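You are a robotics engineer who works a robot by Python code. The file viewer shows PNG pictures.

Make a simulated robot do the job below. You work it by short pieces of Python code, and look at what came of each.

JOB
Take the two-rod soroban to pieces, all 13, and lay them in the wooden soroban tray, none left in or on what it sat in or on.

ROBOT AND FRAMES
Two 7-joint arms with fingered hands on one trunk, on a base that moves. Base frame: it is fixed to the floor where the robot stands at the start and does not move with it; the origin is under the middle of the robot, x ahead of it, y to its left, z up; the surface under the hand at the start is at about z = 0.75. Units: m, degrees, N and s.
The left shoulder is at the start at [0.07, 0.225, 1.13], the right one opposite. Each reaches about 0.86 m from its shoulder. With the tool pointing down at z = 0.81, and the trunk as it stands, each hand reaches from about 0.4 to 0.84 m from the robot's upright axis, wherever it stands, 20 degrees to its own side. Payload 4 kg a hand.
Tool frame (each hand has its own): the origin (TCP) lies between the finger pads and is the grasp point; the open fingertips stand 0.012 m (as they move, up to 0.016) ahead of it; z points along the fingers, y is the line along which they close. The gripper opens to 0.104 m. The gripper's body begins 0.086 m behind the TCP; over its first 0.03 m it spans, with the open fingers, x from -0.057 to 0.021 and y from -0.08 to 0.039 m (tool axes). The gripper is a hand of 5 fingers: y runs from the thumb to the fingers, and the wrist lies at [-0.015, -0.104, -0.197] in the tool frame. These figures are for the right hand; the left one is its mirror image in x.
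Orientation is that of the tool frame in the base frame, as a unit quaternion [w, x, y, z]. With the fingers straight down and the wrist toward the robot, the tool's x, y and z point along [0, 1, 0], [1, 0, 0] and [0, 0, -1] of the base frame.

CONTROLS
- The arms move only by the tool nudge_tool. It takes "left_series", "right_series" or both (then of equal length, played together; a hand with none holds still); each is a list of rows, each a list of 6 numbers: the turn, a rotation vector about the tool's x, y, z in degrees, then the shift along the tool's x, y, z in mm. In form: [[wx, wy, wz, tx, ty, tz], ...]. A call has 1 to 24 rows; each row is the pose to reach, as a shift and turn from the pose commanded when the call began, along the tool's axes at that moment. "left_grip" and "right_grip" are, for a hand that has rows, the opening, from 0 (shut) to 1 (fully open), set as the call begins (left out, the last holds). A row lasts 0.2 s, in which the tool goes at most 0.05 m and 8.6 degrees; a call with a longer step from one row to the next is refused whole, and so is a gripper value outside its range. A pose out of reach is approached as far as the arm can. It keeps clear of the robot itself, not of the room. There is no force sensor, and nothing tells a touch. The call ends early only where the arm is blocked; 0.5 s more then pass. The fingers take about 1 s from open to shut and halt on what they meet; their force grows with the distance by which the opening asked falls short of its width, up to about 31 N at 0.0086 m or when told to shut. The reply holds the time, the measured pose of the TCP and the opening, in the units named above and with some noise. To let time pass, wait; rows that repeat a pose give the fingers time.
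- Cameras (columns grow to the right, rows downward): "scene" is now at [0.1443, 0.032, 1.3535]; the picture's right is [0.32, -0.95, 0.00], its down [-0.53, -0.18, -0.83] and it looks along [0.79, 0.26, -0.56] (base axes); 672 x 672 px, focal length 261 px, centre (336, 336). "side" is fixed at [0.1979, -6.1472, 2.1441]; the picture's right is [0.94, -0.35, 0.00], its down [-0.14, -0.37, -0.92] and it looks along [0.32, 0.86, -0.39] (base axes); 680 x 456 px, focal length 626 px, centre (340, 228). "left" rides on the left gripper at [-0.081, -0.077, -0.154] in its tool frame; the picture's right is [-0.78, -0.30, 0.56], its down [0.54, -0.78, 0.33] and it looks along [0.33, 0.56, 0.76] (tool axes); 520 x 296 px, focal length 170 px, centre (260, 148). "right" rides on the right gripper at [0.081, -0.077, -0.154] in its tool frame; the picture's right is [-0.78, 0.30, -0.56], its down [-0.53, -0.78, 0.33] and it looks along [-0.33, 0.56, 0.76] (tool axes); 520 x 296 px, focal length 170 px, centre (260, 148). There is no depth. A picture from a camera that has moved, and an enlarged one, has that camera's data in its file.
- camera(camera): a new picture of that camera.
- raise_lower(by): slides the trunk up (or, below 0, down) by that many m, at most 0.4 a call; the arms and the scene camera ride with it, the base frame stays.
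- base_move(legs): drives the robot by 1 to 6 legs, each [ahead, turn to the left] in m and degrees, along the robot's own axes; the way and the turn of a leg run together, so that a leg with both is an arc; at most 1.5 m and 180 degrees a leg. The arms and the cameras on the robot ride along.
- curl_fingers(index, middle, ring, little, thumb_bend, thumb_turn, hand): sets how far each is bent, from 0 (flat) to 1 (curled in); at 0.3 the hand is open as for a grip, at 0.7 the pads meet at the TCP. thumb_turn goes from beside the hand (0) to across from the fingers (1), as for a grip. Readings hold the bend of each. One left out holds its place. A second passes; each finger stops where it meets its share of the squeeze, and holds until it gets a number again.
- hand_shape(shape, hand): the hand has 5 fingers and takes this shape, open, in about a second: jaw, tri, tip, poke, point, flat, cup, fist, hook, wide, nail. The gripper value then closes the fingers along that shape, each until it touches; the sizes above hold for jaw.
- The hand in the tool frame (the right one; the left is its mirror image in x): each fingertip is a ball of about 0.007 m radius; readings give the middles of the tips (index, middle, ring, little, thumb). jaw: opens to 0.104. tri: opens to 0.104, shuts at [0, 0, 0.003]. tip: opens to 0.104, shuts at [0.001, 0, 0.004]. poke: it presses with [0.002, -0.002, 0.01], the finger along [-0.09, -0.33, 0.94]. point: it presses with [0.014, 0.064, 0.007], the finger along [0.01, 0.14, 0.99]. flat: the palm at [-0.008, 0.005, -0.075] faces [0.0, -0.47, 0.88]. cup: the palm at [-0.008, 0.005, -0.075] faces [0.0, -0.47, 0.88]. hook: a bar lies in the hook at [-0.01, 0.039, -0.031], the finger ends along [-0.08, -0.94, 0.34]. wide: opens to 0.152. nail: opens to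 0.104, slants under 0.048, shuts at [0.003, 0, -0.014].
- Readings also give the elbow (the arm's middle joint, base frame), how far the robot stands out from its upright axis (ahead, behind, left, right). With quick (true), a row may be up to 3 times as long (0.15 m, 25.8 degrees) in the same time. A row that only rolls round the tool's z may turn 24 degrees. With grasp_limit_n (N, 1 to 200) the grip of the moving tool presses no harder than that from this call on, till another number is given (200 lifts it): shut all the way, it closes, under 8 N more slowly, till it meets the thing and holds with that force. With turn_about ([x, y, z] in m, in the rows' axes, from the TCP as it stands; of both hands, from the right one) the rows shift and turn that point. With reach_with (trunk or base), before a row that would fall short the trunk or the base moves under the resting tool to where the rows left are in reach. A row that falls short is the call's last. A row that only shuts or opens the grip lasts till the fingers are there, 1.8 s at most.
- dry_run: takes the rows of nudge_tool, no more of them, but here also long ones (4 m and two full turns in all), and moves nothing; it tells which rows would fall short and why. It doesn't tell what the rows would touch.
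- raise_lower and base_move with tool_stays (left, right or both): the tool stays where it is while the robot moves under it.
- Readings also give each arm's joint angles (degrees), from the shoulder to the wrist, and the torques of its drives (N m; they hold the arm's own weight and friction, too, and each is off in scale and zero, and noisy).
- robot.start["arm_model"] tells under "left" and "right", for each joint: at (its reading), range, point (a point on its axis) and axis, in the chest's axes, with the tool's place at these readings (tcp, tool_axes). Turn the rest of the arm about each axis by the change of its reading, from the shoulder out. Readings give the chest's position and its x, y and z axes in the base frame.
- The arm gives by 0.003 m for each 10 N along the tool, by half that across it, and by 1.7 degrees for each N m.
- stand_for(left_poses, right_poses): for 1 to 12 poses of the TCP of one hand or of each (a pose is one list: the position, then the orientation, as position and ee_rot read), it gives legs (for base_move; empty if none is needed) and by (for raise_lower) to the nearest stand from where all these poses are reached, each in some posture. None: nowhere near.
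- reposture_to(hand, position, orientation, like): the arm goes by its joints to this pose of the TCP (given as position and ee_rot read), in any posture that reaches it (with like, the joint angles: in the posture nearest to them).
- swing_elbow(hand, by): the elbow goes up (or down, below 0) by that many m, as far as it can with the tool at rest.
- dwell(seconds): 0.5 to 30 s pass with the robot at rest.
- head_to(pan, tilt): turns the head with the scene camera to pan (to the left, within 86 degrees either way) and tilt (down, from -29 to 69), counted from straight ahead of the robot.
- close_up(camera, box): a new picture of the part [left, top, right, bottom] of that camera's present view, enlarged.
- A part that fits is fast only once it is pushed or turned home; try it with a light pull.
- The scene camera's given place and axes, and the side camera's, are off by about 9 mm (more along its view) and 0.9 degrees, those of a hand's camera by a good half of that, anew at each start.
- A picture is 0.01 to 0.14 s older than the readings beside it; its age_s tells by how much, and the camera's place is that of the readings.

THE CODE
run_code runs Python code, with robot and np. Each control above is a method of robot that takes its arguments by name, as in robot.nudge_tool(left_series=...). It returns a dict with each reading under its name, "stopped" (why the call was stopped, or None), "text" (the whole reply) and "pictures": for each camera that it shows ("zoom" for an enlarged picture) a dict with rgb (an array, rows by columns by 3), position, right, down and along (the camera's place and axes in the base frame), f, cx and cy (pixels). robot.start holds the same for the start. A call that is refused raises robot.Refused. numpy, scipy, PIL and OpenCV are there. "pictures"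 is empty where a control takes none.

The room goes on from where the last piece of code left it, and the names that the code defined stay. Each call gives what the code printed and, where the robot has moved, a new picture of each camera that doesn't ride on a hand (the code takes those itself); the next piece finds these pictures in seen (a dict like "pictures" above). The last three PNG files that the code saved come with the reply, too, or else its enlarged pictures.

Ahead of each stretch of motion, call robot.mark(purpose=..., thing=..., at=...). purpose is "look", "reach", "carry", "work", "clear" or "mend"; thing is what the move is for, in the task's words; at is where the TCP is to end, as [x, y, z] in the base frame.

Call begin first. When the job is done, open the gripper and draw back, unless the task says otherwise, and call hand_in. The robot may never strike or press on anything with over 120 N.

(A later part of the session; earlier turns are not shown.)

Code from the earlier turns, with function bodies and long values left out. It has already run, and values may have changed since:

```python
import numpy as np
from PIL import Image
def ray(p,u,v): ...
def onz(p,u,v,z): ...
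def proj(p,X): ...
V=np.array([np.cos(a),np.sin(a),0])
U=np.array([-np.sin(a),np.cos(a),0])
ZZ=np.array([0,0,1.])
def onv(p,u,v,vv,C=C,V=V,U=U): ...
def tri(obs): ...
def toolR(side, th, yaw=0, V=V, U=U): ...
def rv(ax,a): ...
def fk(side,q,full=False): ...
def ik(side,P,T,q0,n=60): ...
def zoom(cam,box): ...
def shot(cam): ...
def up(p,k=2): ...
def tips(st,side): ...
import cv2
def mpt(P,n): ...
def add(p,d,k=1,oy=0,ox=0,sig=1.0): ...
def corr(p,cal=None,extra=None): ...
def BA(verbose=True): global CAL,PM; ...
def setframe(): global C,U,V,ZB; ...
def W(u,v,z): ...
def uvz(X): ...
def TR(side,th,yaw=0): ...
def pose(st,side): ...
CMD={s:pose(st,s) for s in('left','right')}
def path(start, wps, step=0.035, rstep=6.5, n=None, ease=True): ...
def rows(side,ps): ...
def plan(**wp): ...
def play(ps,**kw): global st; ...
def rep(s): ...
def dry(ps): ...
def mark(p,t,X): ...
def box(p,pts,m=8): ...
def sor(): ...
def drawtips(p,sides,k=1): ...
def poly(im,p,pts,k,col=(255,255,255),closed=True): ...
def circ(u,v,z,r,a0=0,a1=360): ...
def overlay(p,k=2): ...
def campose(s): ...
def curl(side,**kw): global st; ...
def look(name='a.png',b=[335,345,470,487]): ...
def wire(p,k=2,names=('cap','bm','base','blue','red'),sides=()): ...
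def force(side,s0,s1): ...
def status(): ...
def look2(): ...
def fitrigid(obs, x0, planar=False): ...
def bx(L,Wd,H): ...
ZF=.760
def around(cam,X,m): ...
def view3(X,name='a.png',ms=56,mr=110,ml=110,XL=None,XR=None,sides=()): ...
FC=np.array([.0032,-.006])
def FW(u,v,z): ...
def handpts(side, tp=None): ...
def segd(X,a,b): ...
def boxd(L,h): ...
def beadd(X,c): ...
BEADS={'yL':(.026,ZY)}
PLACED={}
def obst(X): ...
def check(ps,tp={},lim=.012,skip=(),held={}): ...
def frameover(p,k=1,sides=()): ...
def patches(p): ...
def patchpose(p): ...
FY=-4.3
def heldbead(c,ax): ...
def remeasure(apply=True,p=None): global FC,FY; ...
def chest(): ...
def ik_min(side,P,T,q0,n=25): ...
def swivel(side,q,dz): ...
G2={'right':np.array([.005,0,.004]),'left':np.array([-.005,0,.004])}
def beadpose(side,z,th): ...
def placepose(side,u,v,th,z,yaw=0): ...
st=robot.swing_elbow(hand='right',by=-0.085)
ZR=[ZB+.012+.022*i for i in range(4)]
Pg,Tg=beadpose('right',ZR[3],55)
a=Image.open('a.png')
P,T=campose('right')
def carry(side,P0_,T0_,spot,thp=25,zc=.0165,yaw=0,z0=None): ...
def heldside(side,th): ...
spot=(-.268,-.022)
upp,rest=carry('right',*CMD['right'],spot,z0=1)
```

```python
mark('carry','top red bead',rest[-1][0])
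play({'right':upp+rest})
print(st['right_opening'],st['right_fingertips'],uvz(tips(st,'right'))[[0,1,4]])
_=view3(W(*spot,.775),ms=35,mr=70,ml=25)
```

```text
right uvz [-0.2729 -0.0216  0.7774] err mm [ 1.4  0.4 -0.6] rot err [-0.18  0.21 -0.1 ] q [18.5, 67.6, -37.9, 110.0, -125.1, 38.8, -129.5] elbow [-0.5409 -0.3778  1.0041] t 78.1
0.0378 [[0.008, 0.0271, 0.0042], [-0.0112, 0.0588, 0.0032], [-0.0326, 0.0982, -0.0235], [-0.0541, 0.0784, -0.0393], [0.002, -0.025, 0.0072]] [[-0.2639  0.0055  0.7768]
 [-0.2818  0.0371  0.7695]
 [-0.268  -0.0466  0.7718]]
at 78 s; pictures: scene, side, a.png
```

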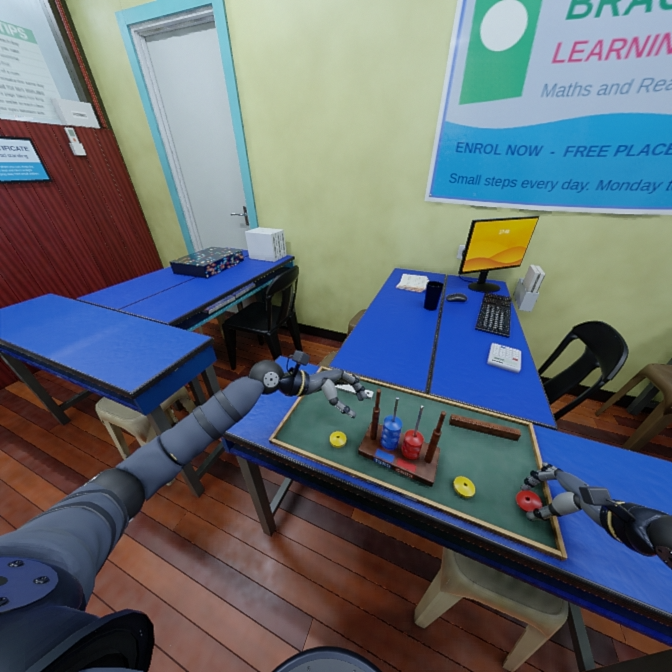

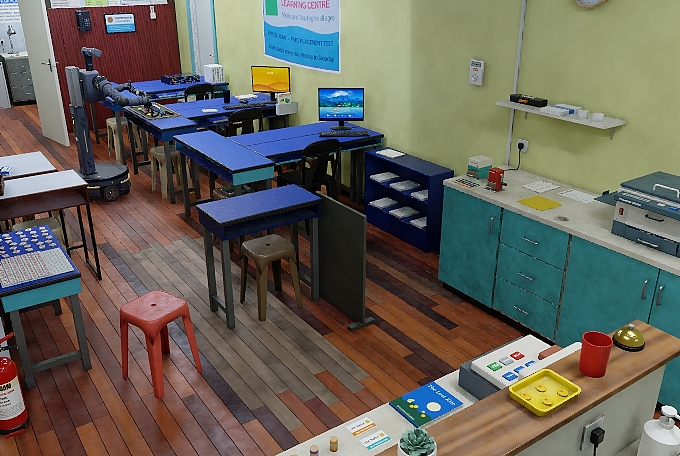

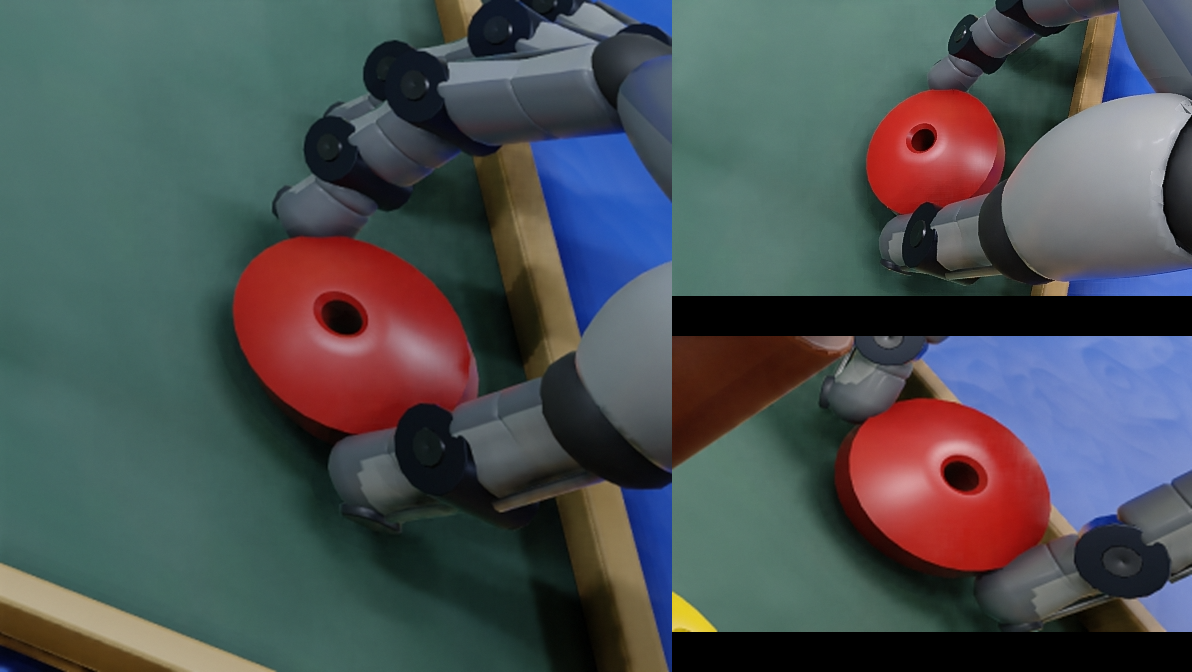

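```python
mark('clear','top red bead',CMD['right'][0])
curl('right',index=.46,thumb_bend=.59)
mark('reach','top blue bead',FW(.026,0,ZR[3]))
curl('left',index=.46,middle=.3,thumb_bend=.57)
print(st['right_fingertips'])
_=view3(W(*spot,.775),ms=35,mr=70,ml=25)
def findbead(p,uv,col,R=.04):
    # outline centroid of a bead lying near uv, in the plane of its rim
    q=corr(p);g=np.arange(-R,R,.0005);uu,vv=np.meshgrid(g,g);X=W(uv[0],uv[1],ZF+.012)+uu[...,None]*U+vv[...,None]*V;Q=X-q['position']
    mx=(q['cx']+q['f']*(Q@q['right'])/(Q@q['along'])-.5).astype(np.float32);my=(q['cy']+q['f']*(Q@q['down'])/(Q@q['along'])-.5).astype(np.float32)
    f=cv2.remap(p['rgb'],mx,my,cv2.INTER_LINEAR).astype(float);r_,g_,b_=f[...,0],f[...,1],f[...,2]
    m={'r':(r_>1.35*g_+5)&(r_>1.35*b_+5)&(g_<b_+14),'b':(b_>1.5*r_+10)&(b_>1.25*g_),'y':(r_>1.8*b_+8)&(g_>1.7*b_+8)}[col]
    n,lab,stt,cen=cv2.connectedComponentsWithStats(m.astype(np.uint8))
    c=[i for i in range(1,n) if stt[i,4]>1500]
    if not c: return None
    i=min(c,key=lambda i:np.linalg.norm(cen[i]-len(g)/2));return (round(uv[0]+g[0]+cen[i,0]*.0005,4),round(uv[1]+g[0]+cen[i,1]*.0005,4),int(stt[i,4]*.25))
print(findbead(_[0],spot,'r'))
for k in('yR','yL'): print(k,findbead(around('scene',W(*PLACED[k],.77),30),PLACED[k],'y'))
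```

```text
right stopped None bend [0.45, 0.3, 0.0, 0.0, 0.38, 0.98] open 0.054 t 78.9
 tips [[0.0078, 0.039, 0.0044], [-0.0112, 0.0588, 0.0032], [-0.0326, 0.0982, -0.0235], [-0.0541, 0.0784, -0.0393], [0.0025, -0.0295, 0.0052]]
 uvz [[-0.264, 0.0173, 0.7769], [-0.2818, 0.037, 0.7699], [-0.2683, -0.0512, 0.7743]]
left stopped None bend [0.46, 0.3, 0.0, 0.0, 0.52, 0.99] open 0.0499 t 80.2
 tips [[-0.0053, 0.039, 0.0045], [0.0109, 0.0592, 0.0037], [0.0333, 0.0973, -0.024], [0.0531, 0.075, -0.0371], [-0.0017, -0.027, 0.0029]]
 uvz [[0.111, 0.0428, 0.8815], [0.1196, 0.0637, 0.8689], [0.1192, -0.0227, 0.8793]]
[[0.0078, 0.039, 0.0044], [-0.0112, 0.0588, 0.0032], [-0.0326, 0.0982, -0.0235], [-0.0541, 0.0784, -0.0393], [0.0025, -0.0295, 0.0052]]
(np.float64(-0.2751), np.float64(-0.022), 1492)
yR (np.float64(-0.1459), np.float64(-0.0387), 1416)
yL (np.float64(0.1537), np.float64(-0.0338), 1455)
at 80 s; pictures: scene, side, a.png
```

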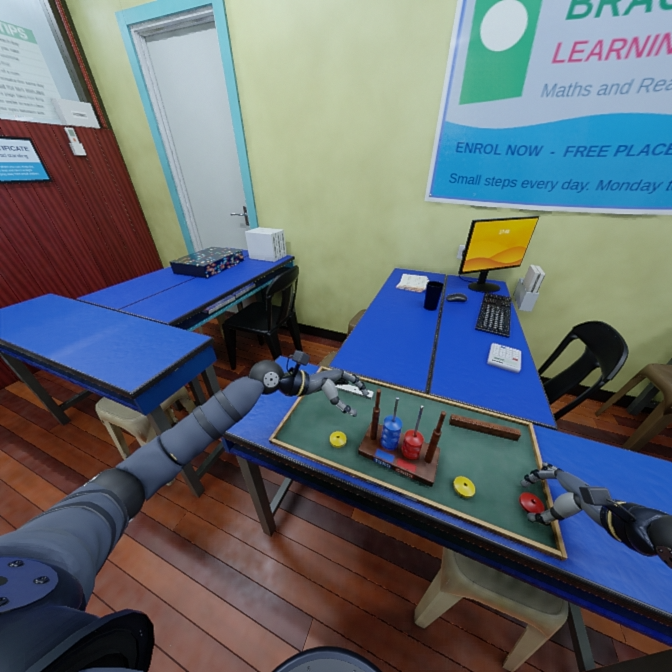

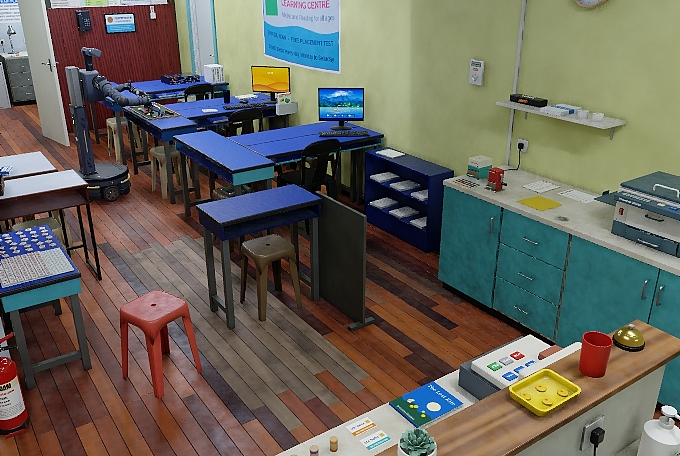

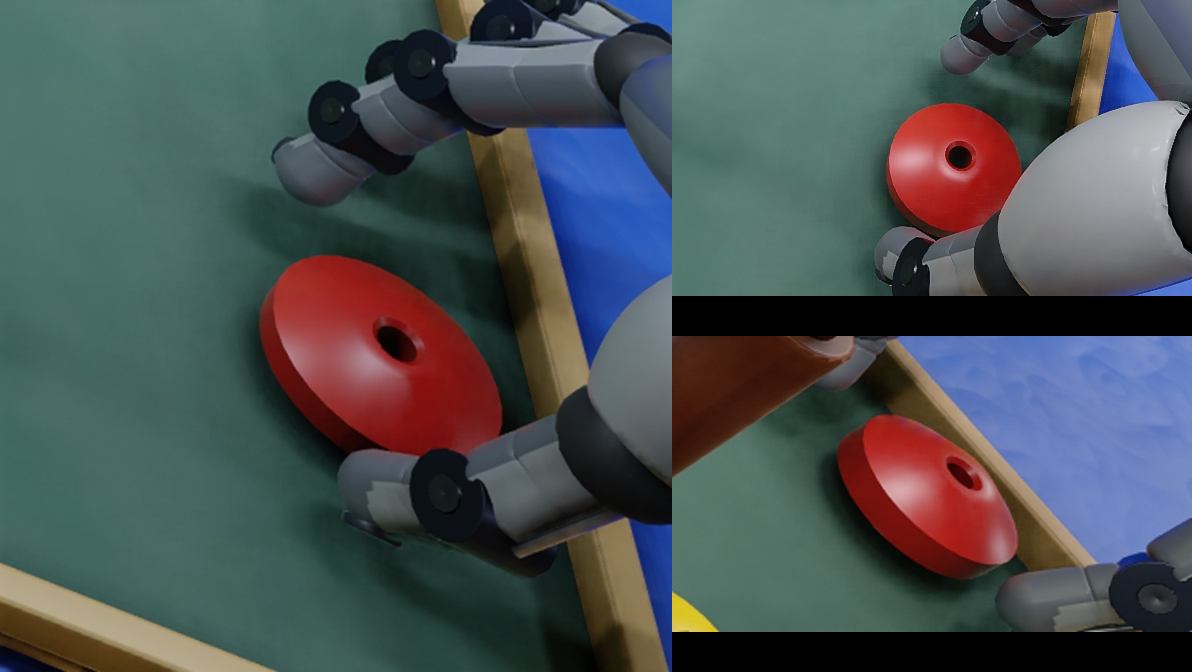

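```python
PLACED.update(r3=(-.275,-.022),yR=(-.146,-.036),yL=(.154,-.031))
curl('right',thumb_bend=.50)
curl('left',thumb_bend=.47)
remeasure()
PgL,TgL=beadpose('left',ZR[3]+.0008,55)
wpL=[(PgL-TgL[:,2]*.025,TgL,.025),(PgL,TgL,.018)]
P,T=CMD['right']
wpR=[(P+ZZ*.04,T,.025),placepose('right',-.19,-.015,42,.85,FY/2),placepose('right',-.115,-.012,55,.865,FY)]
ps={'right':path(CMD['right'],wpR),'left':path(CMD['left'],wpL)}
check(ps)
mark('reach','top blue bead',PgL)
play(ps,grasp_limit_n=20)
def tiprep(side,z):
    s=-1 if side=='right' else 1;t=uvz(tips(st,side))[[0,4]]-uvz(FW(s*.026,0,z));print(side,'index, thumb from bead centre (mm)',np.round(t*1000,1).tolist(),'open',st[side+'_opening'])
tiprep('left',ZR[3]);print(st['right_fingertips'])
_=view3(FW(.04,0,.86),ms=50,mr=70,ml=100,sides=['left'])
```

```text
right stopped None bend [0.45, 0.3, 0.0, 0.0, 0.33, 0.98] open 0.0672 t 81.4
 tips [[0.0078, 0.039, 0.0044], [-0.0112, 0.0588, 0.0032], [-0.0326, 0.0982, -0.0235], [-0.0541, 0.0784, -0.0393], [0.001, -0.043, 0.0034]]
 uvz [[-0.264, 0.0173, 0.7769], [-0.2818, 0.037, 0.7699], [-0.2704, -0.0647, 0.7753]]
left stopped None bend [0.46, 0.3, 0.0, 0.0, 0.38, 0.99] open 0.0612 t 82.3
 tips [[-0.0053, 0.039, 0.0045], [0.0109, 0.0592, 0.0037], [0.0333, 0.0973, -0.024], [0.0531, 0.075, -0.0371], [0.0002, -0.0384, 0.0032]]
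 uvz [[0.111, 0.0428, 0.8814], [0.1196, 0.0637, 0.8688], [0.1209, -0.034, 0.8774]]
frame moved mm [0.3 0.1] deg 0.18
clearances mm: [('l', 'b3', np.float64(8.6), 'thumb', 5)]
hand-hand min 0.128 8
right uvz [-0.121  -0.0135  0.8639] err mm [ 0.1 -1.1  0.7] rot err [0.06 0.02 0.1 ] q [17.8, 51.2, -31.8, 116.1, -128.8, 35.6, -110.6] elbow [-0.4915 -0.361   0.9315] t 84.5
left uvz [ 0.0364 -0.0027  0.8581] err mm [1.  0.9 0.6] rot err [ 0.46 -0.13 -0.02] q [29.3, 30.5, -36.0, 101.7, 63.2, -47.0, 44.1] elbow [ 0.3713 -0.3531  0.8875] t 84.5
left index, thumb from bead centre (mm) [[-2.5, 39.8, 1.5], [7.4, -37.1, -2.6]] open 0.0612
[[0.0078, 0.039, 0.0044], [-0.0112, 0.0588, 0.0032], [-0.0326, 0.0982, -0.0235], [-0.0541, 0.0784, -0.0393], [0.0001, -0.0502, 0.0037]]
at 85 s; pictures: scene, side, a.png
```

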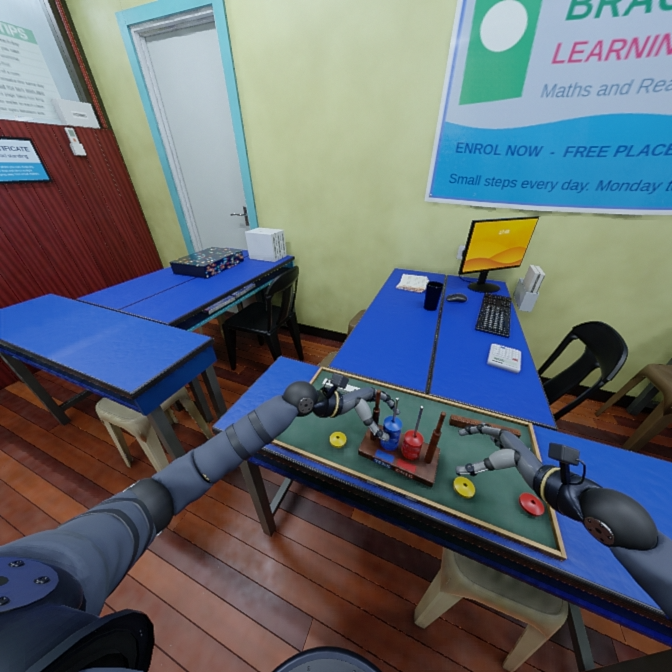

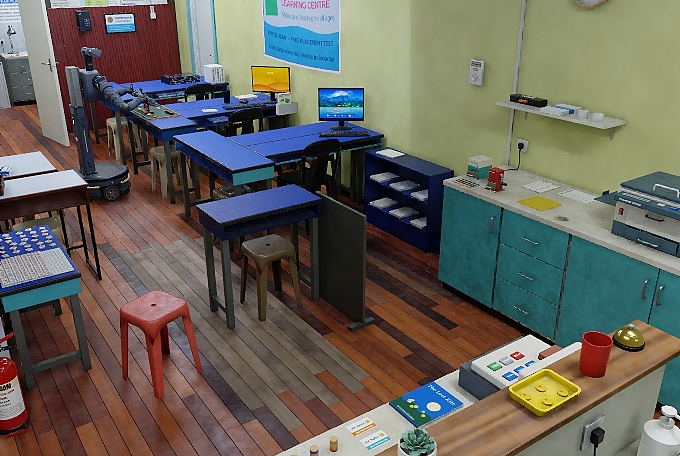

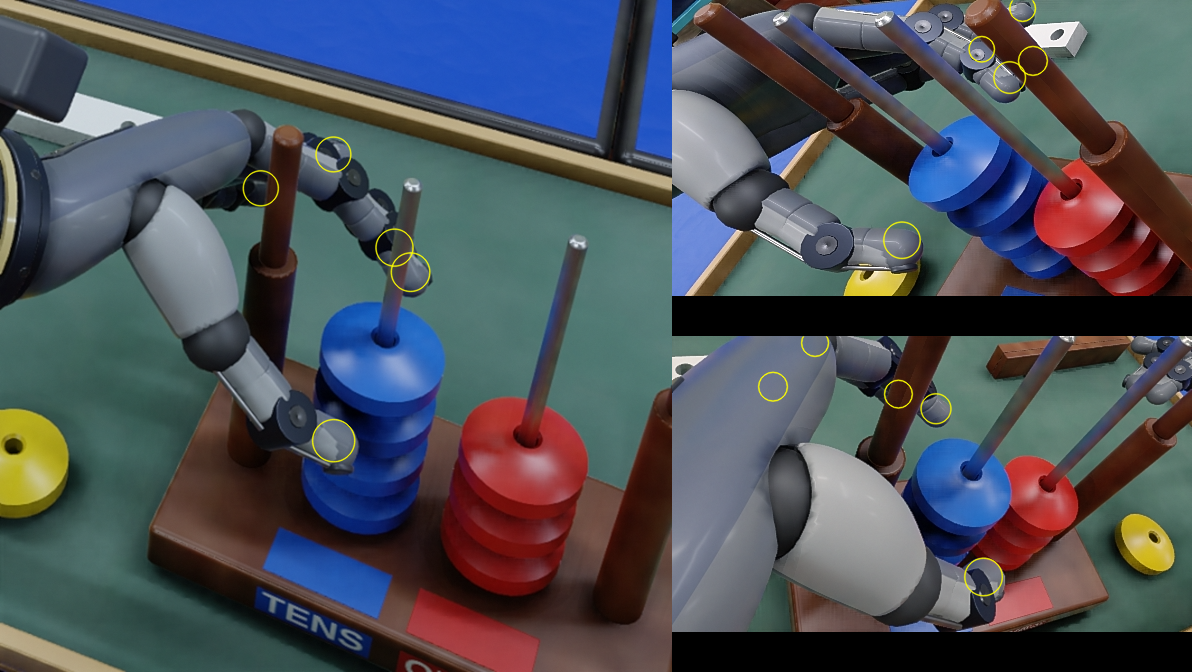

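```python
mark('work','top blue bead',PgL+ZZ*.108)
curl('left',index=.555,thumb_bend=.58)
tiprep('left',ZR[3])
_=view3(FW(.026,-.005,.858),ms=30,mr=45,ml=55);remeasure(False)
```

```text
left stopped None bend [0.54, 0.3, 0.0, 0.0, 0.54, 0.98] open 0.0382 t 85.8
 tips [[-0.0066, 0.0268, 0.0059], [0.0109, 0.0592, 0.0037], [0.0333, 0.0973, -0.024], [0.0531, 0.075, -0.0371], [-0.0039, -0.0251, 0.0023]]
 uvz [[0.0263, 0.0236, 0.86], [0.0358, 0.0568, 0.8471], [0.0346, -0.0278, 0.8597]]
left index, thumb from bead centre (mm) [[-3.0, 27.7, 1.5], [5.2, -23.7, 1.2]] open 0.0382
frame moved mm [-0.3 -0.3] deg -0.45
at 86 s; pictures: scene, side, a.png
```

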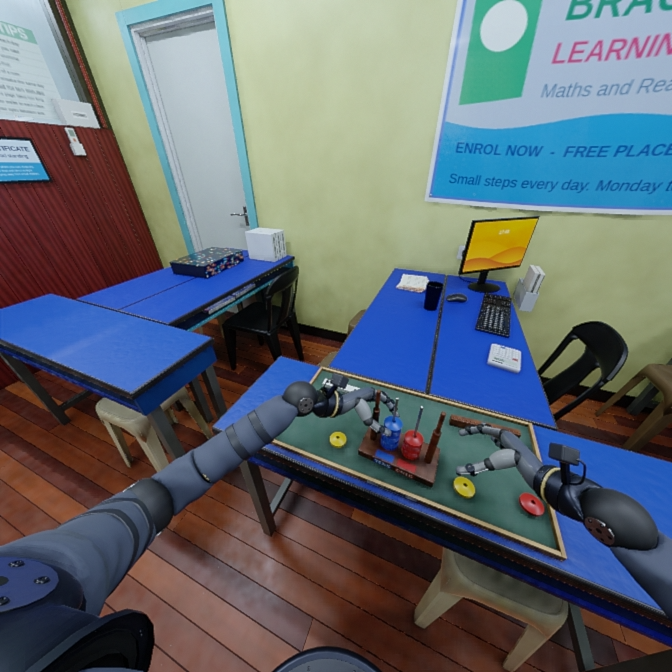

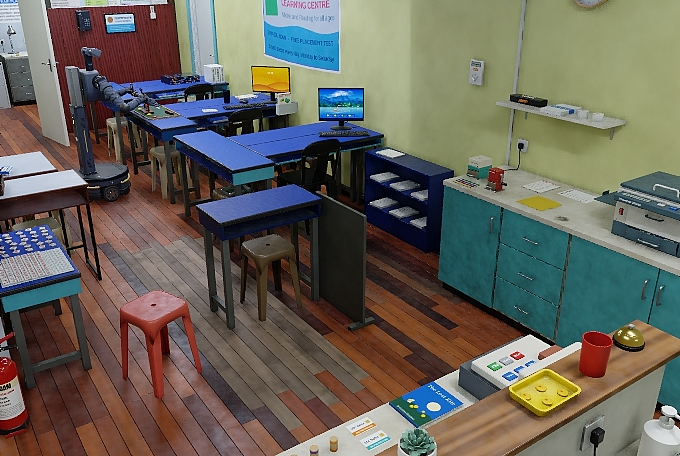

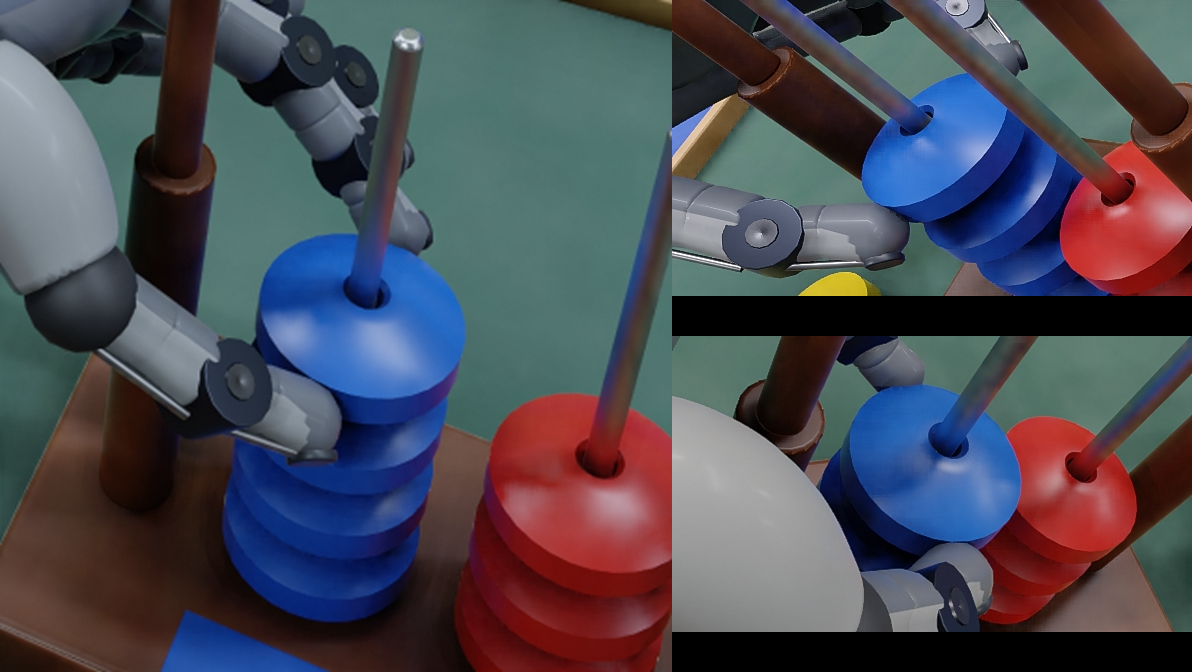

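```python
curl('left',index=.58,thumb_bend=.61);tiprep('left',ZR[3])
def approach(side,z,th,n_wait=0,frm='place'):
    s=-1 if side=='right' else 1;P,T=CMD[side];Pg,Tg=beadpose(side,z,th);wp=[]
    if frm=='place':
        b=uvz(P+T@G2[side]);wp+=[(P+ZZ*.04,T,.025),placepose(side,(b[0]+s*.06)/2,b[1]/2,(25+th)/2+4,max(z+.025,.85),FY/2)]
    wp+=[(Pg-Tg[:,2]*.03+ZZ*.004,Tg,.03),(Pg,Tg,.016)]
    return wp
def stretch(side,wp,N): 
    p=path(CMD[side],wp);return path(CMD[side],wp,n=max(N,len(p)))
del BEADS['b3']
spotL=(.262,-.022)
upp,rest=carry('left',*CMD['left'],spotL);pl=upp+rest
pr=path(CMD['right'],approach('right',ZR[2]+.0005,55,frm='standby'));pr=[CMD['right']]*(len(pl)-len(pr))+pr
check({'left':pl,'right':pr});check({'left':rest},held={'left':heldside('left',55)});dry({'left':pl,'right':pr})
```

```text
left stopped None bend [0.53, 0.3, 0.0, 0.0, 0.68, 0.97] open 0.0361 t 86.8
 tips [[-0.0045, 0.0283, 0.004], [0.0109, 0.0592, 0.0037], [0.0333, 0.0973, -0.024], [0.0531, 0.075, -0.0371], [-0.0067, -0.0228, 0.0048]]
 uvz [[0.0296, 0.024, 0.8582], [0.0365, 0.0556, 0.846], [0.0315, -0.0271, 0.8594]]
left index, thumb from bead centre (mm) [[0.3, 28.1, -0.3], [2.2, -23.0, 0.9]] open 0.0361
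clearances mm: [('l', 'floor', np.float64(3.1), 'f1', 19), ('l', 'rim', np.float64(7.8), 'f2', 19), ('l', 'rod1', np.float64(11.9), 'thumb', 0), ('r', 'r2', np.float64(10.0), 'f0', 18)]
hand-hand min 0.13 0
clearances mm: [('l', 'floor', np.float64(3.0), 'held', 12), ('l', 'rim', np.float64(7.8), 'f2', 12)]
{'left': 20, 'right': 20} every row is in reach
left fingertips at the last pose, as now bent (base frame): [[0.519, 0.619, 0.776], [0.546, 0.641, 0.77], [0.575, 0.681, 0.786], [0.548, 0.699, 0.789], [0.47, 0.605, 0.776]]
right fingertips at the last pose, as now bent (base frame): [[0.613, 0.347, 0.839], [0.634, 0.34, 0.824], [0.679, 0.312, 0.822], [0.663, 0.284, 0.814], [0.525, 0.327, 0.833]]
at 87 s; pictures: scene, side
```

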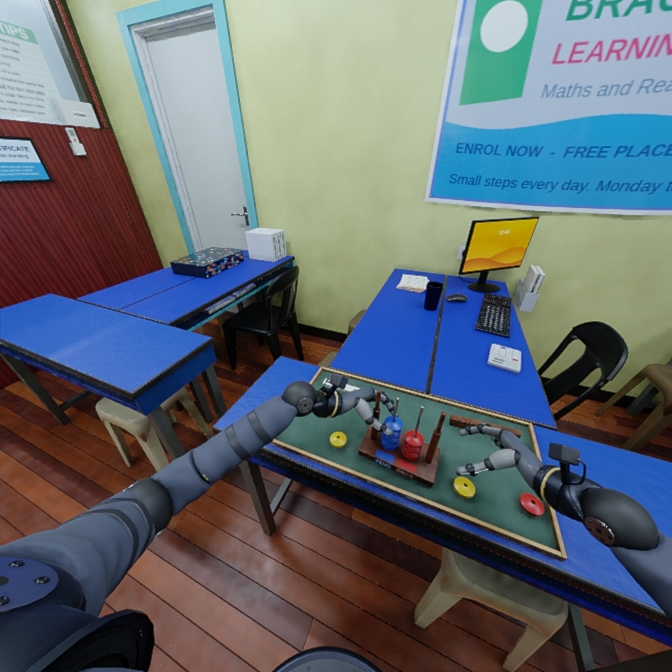

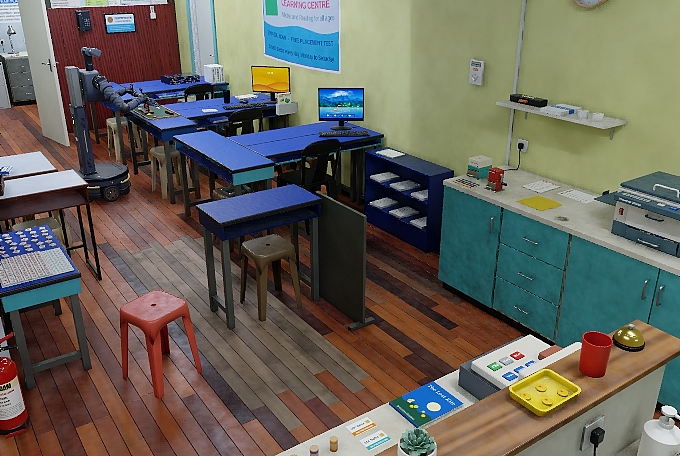

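```python
def lift(side,name,zc):
    s=-1 if side=='right' else 1
    t=uvz(tips(st,side))[[0,4]].mean(0)-uvz(FW(s*.026,0,zc));dv=-np.clip(t[1]-np.clip(t[1],-.0008,.0008),-.003,.003)
    P,T=CMD[side];upp,_=carry(side,P+V*dv,T,(s*.2,0))
    mark('work',name,upp[-1][0]);play({side:upp})
    f0=FC.copy();ok=remeasure();print(side,'opening',st[side+'_opening'])
    assert ok and np.linalg.norm(FC-f0)<.004 and .031<st[side+'_opening']<.044
def rest_path(side,spot,thp=25,zc=.0165,yaw=0):
    s=-1 if side=='right' else 1;P,T=CMD[side];b0=uvz(P+T@G2[side]);Pe,Te=placepose(side,spot[0],spot[1],thp,ZF+zc,yaw)
    wp=[placepose(side,b0[0]+s*.035,b0[1]+(spot[1]-b0[1])*.15,52,.974,FY)+(.028,),placepose(side,s*.135,b0[1]+(spot[1]-b0[1])*.6,42,.935,FY/2+yaw/2),(Pe+ZZ*.05,Te),(Pe,Te,.02)]
    return path(CMD[side],wp)
lift('left','top blue bead',ZR[3])
pl=rest_path('left',spotL)
pr=path(CMD['right'],approach('right',ZR[2]+.0005,55,frm='standby'));pr=[CMD['right']]*(len(pl)-len(pr))+pr
check({'left':pl,'right':pr})
mark('carry','top blue bead',pl[-1][0]);play({'left':pl,'right':pr})
tiprep('right',ZR[2]);print(st['left_opening'],uvz(tips(st,'left'))[[0,1,4]])
_=view3(FW(0,0,.84),ms=50,mr=70,ml=70,XL=W(*spotL,.775),XR=FW(-.026,0,ZR[2]),sides=['right'])
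```

```text
left uvz [ 0.0355 -0.0067  0.9629] err mm [ 0.1 -1.3 -1.3] rot err [ 0.42 -0.02 -0.16] q [39.0, 31.2, -33.0, 109.4, 63.1, -59.2, 56.4] elbow [ 0.3793 -0.3149  0.9154] t 88.6
frame moved mm [0.2 0.5] deg -0.45
left opening 0.0361
clearances mm: [('l', 'floor', np.float64(3.1), 'f1', 12), ('l', 'rim', np.float64(7.8), 'f2', 12), ('r', 'r2', np.float64(10.0), 'f0', 11)]
hand-hand min 0.171 0
left uvz [ 0.2701 -0.0234  0.7787] err mm [ 1.9 -1.4  0.7] rot err [0.15 0.01 0.18] q [22.2, 52.9, -30.4, 100.5, 62.2, -49.9, 28.6] elbow [ 0.4655 -0.4234  0.9469] t 91.5
right uvz [-0.0285 -0.0088  0.834 ] err mm [ 0.  -0.8 -1.2] rot err [ 0.03 -0.08  0.03] q [20.2, 33.6, -37.2, 111.9, -147.5, 42.4, -104.7] elbow [-0.408  -0.3394  0.873 ] t 91.5
right index, thumb from bead centre (mm) [[-1.2, 38.2, 1.4], [1.0, -51.1, -4.6]] open 0.0749
0.036 [[ 0.2636  0.0072  0.7763]
 [ 0.2786  0.0358  0.7708]
 [ 0.2613 -0.0435  0.7787]]
at 92 s; pictures: scene, side, a.png
```

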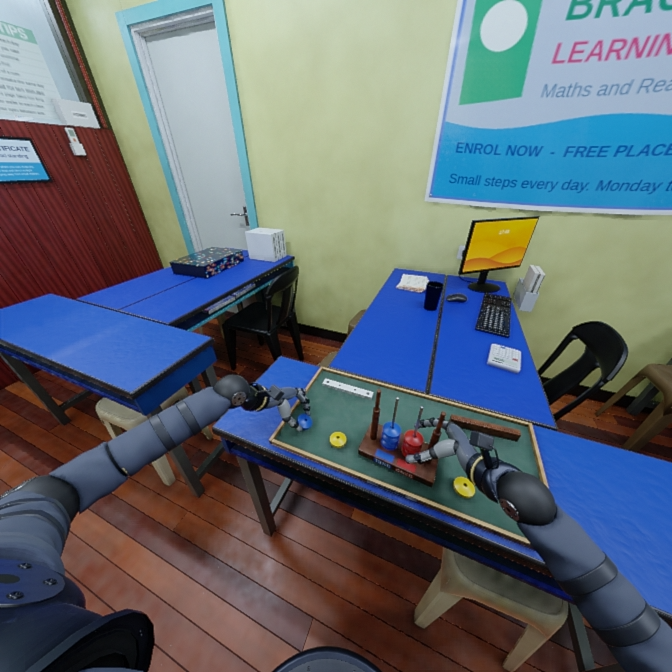

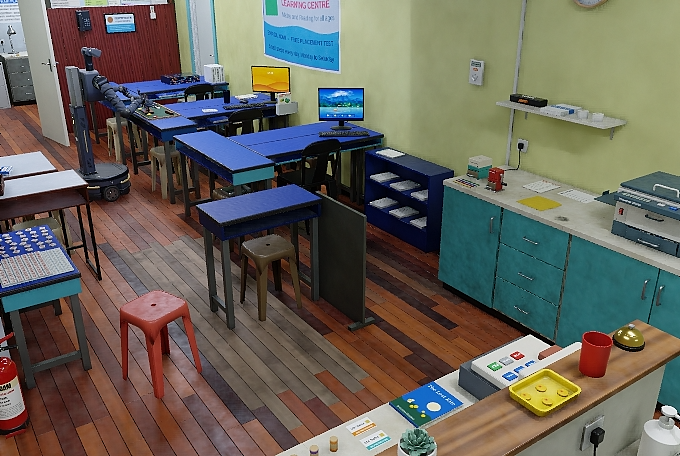

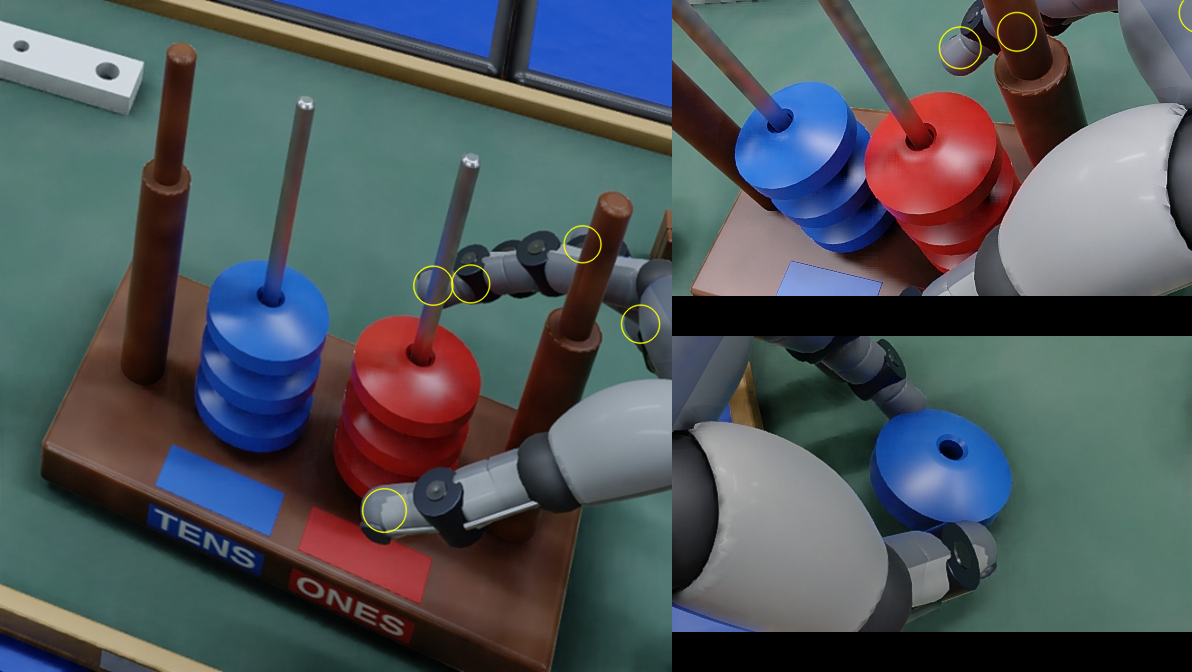

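```python
mark('clear','top blue bead',CMD['left'][0])
curl('left',index=.46,thumb_bend=.47);tiprep('right',ZR[2])
mark('work','second red bead',CMD['right'][0])
curl('right',index=.54,thumb_bend=.70);tiprep('right',ZR[2])
_=view3(FW(-.026,-.005,ZR[2]),ms=30,mr=55,ml=70,XL=W(*spotL,.775));remeasure(False)
print(findbead(around('scene',W(*spotL,.77),30),spotL,'b'),findbead(_[2],spotL,'b'))
```

```text
left stopped None bend [0.46, 0.3, 0.0, 0.0, 0.37, 0.97] open 0.0632 t 92.5
 tips [[-0.0053, 0.038, 0.0042], [0.0109, 0.0592, 0.0037], [0.0333, 0.0973, -0.024], [0.0531, 0.075, -0.0371], [-0.005, -0.0397, 0.0034]]
 uvz [[0.2636, 0.0144, 0.7772], [0.2785, 0.0355, 0.7708], [0.264, -0.0633, 0.778]]
right index, thumb from bead centre (mm) [[-1.3, 38.1, 1.5], [0.9, -51.2, -4.5]] open 0.0749
right stopped None bend [0.54, 0.3, 0.0, 0.0, 0.33, 1.0] open 0.0449 t 93.8
 tips [[0.0064, 0.0287, 0.0037], [-0.0112, 0.0588, 0.0032], [-0.0326, 0.0982, -0.0235], [-0.0541, 0.0784, -0.0393], [0.0001, -0.0317, 0.0072]]
 uvz [[-0.0243, 0.0204, 0.8372], [-0.0372, 0.0496, 0.8231], [-0.0202, -0.0398, 0.8299]]
right index, thumb from bead centre (mm) [[-2.0, 28.0, 0.7], [2.1, -32.2, -6.6]] open 0.0449
frame moved mm [0.  0.1] deg 0.19
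(np.float64(0.2628), np.float64(-0.0237), 1661) (np.float64(0.2651), np.float64(-0.0213), 1467)
at 94 s; pictures: scene, side, a.png
```

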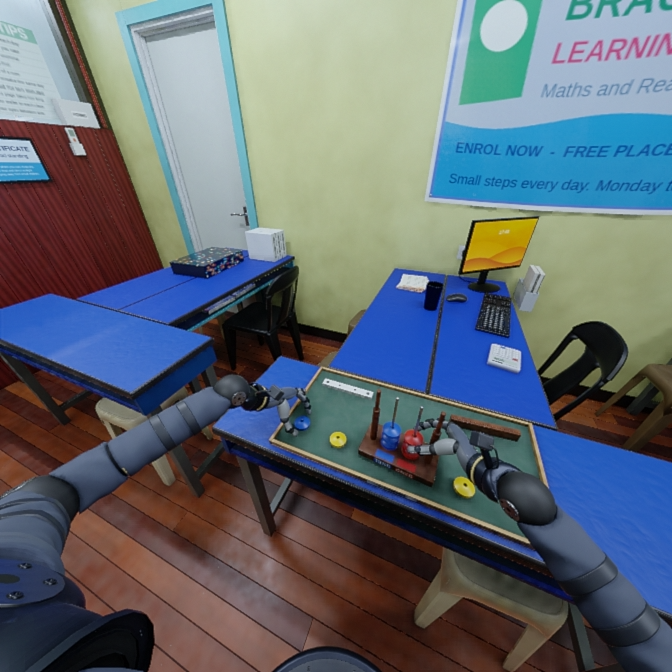

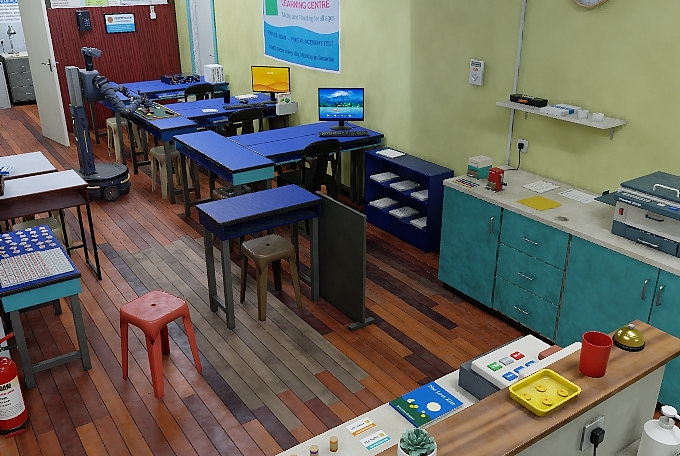

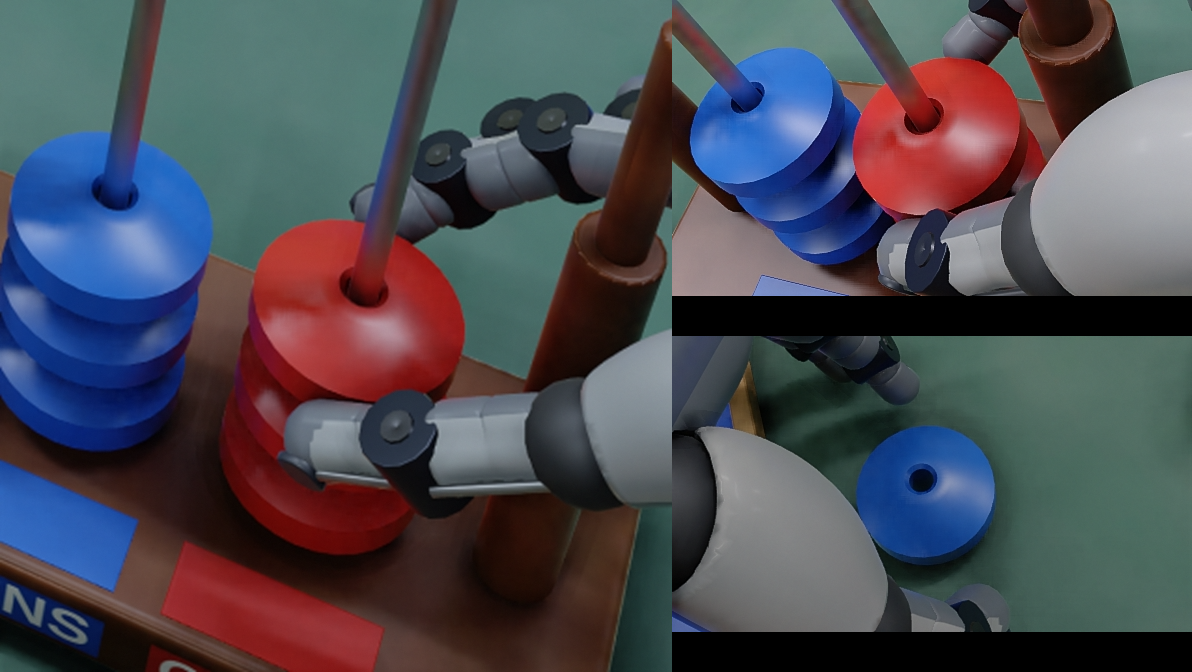

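```python
PLACED['b3']=(.264,-.022)
P,T=CMD['right'];play({'right':[(P+ZZ*.0025,T)]*3});tiprep('right',ZR[2]);print(st['right_fingertips'])
_=view3(FW(-.026,-.005,ZR[2]),ms=30,mr=55,ml=30);remeasure(False)
```

```text
right uvz [-0.0281 -0.0095  0.8378] err mm [ 0.4 -1.4  0.1] rot err [ 0.13 -0.04  0.14] q [20.2, 33.7, -37.1, 112.4, -147.4, 42.8, -104.4] elbow [-0.4091 -0.3379  0.8736] t 95.2
right index, thumb from bead centre (mm) [[-2.3, 27.7, 2.9], [3.3, -24.0, -1.6]] open 0.0378
[[0.0046, 0.0292, 0.0038], [-0.0112, 0.0588, 0.0032], [-0.0326, 0.0982, -0.0235], [-0.0541, 0.0784, -0.0393], [0.0018, -0.0227, 0.0076]]
frame moved mm [0.  0.1] deg 0.21
at 95 s; pictures: scene, side, a.png
```

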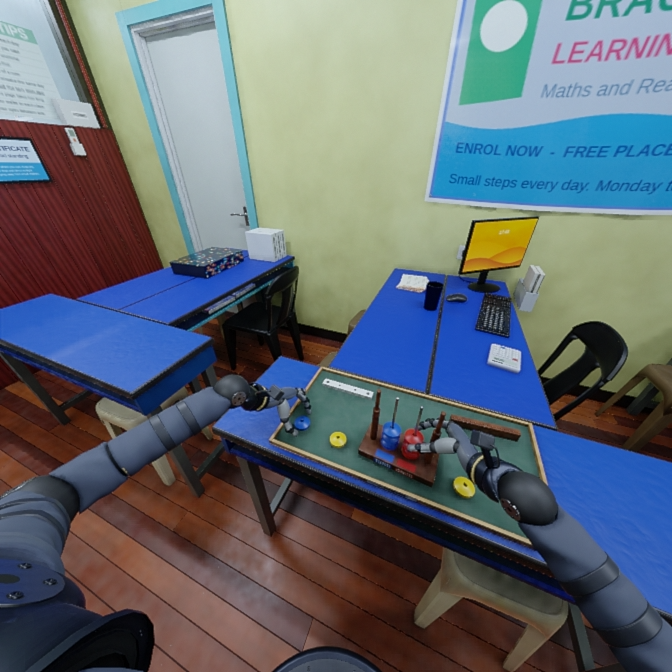

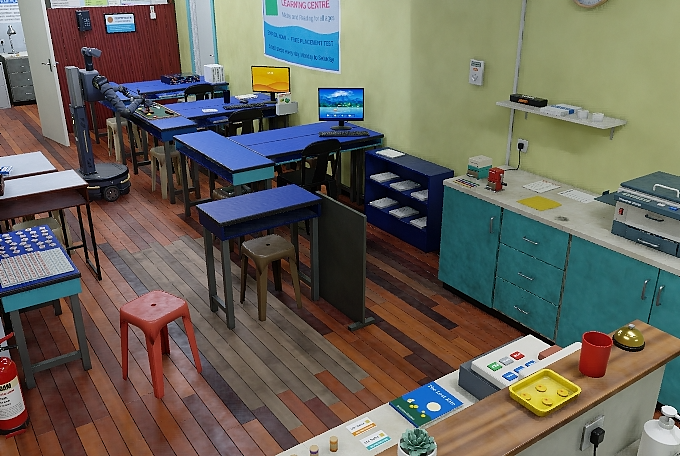

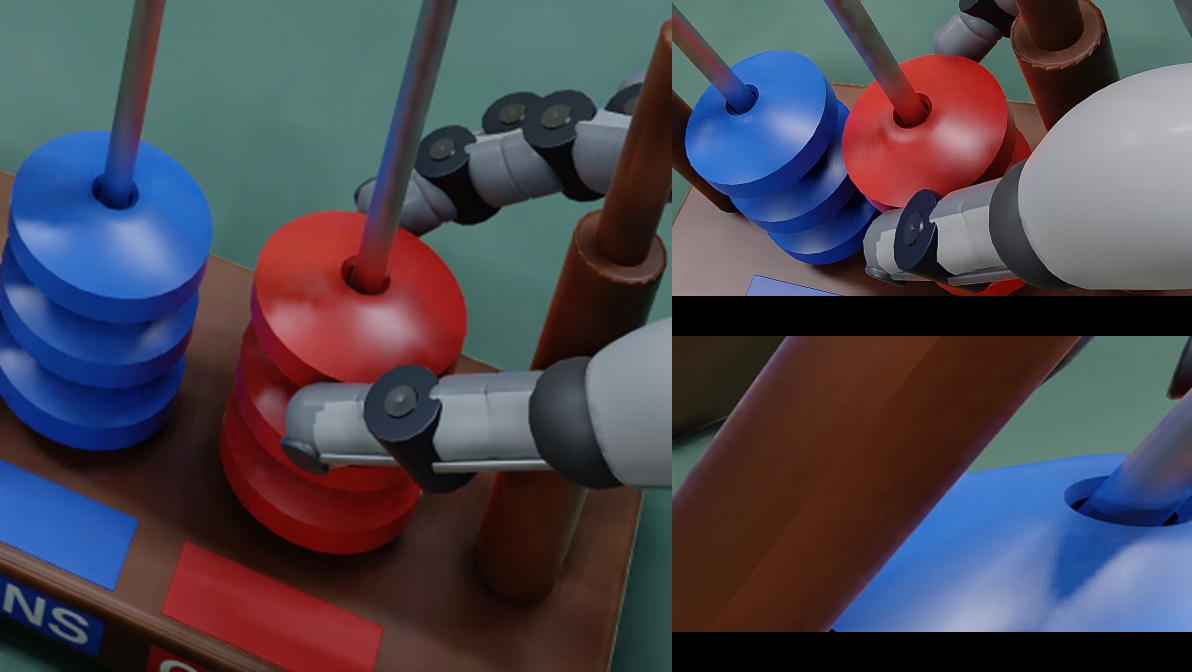

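```python
del BEADS['r2']
lift('right','second red bead',ZR[2])
spot=(-.208,-.022)
pr=rest_path('right',spot,zc=.015)
pl=stretch('left',approach('left',ZR[2]+.001,55),len(pr))
check({'left':pl,'right':pr});check({'right':pr},held={'right':heldside('right',55)})
mark('carry','second red bead',pr[-1][0]);play({'left':pl,'right':pr})
tiprep('left',ZR[2]);print(st['right_opening'],uvz(tips(st,'right'))[[0,1,4]])
_=view3(FW(-.06,0,.82),ms=75,mr=70,ml=70,XR=W(*spot,.775),XL=FW(.026,0,ZR[2]),sides=['left'])
```

```text
right uvz [-0.0284 -0.0098  0.9644] err mm [ 0.  -0.7  0.2] rot err [-0.06  0.06 -0.07] q [33.5, 34.0, -32.9, 122.1, -140.2, 62.1, -98.1] elbow [-0.4081 -0.2795  0.9074] t 97.2
frame moved mm [0.1 0.2] deg 0.41
right opening 0.0373
clearances mm: [('l', 'b2', np.float64(7.6), 'thumb', 11), ('r', 'floor', np.float64(1.9), 'f1', 11)]
hand-hand min 0.229 12
clearances mm: [('r', 'floor', np.float64(1.5), 'held', 11)]
left uvz [ 0.0382 -0.0033  0.8347] err mm [ 2.4 -0.4 -1. ] rot err [0.22 0.15 0.24] q [27.2, 29.5, -35.6, 99.3, 63.8, -45.3, 40.6] elbow [ 0.3681 -0.3579  0.8789] t 100.1
right uvz [-0.2141 -0.0235  0.7765] err mm [ 0.1 -1.5 -0. ] rot err [-0.16  0.16  0.15] q [17.4, 56.1, -33.7, 113.3, -135.8, 49.9, -125.4] elbow [-0.5075 -0.371   0.9497] t 100.1
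left index, thumb from bead centre (mm) [[-0.6, 37.6, 0.0], [6.4, -37.7, 0.9]] open 0.061
0.0373 [[-0.2065  0.0047  0.7739]
 [-0.2228  0.0353  0.7687]
 [-0.2092 -0.0476  0.7708]]
at 100 s; pictures: scene, side, a.png
```

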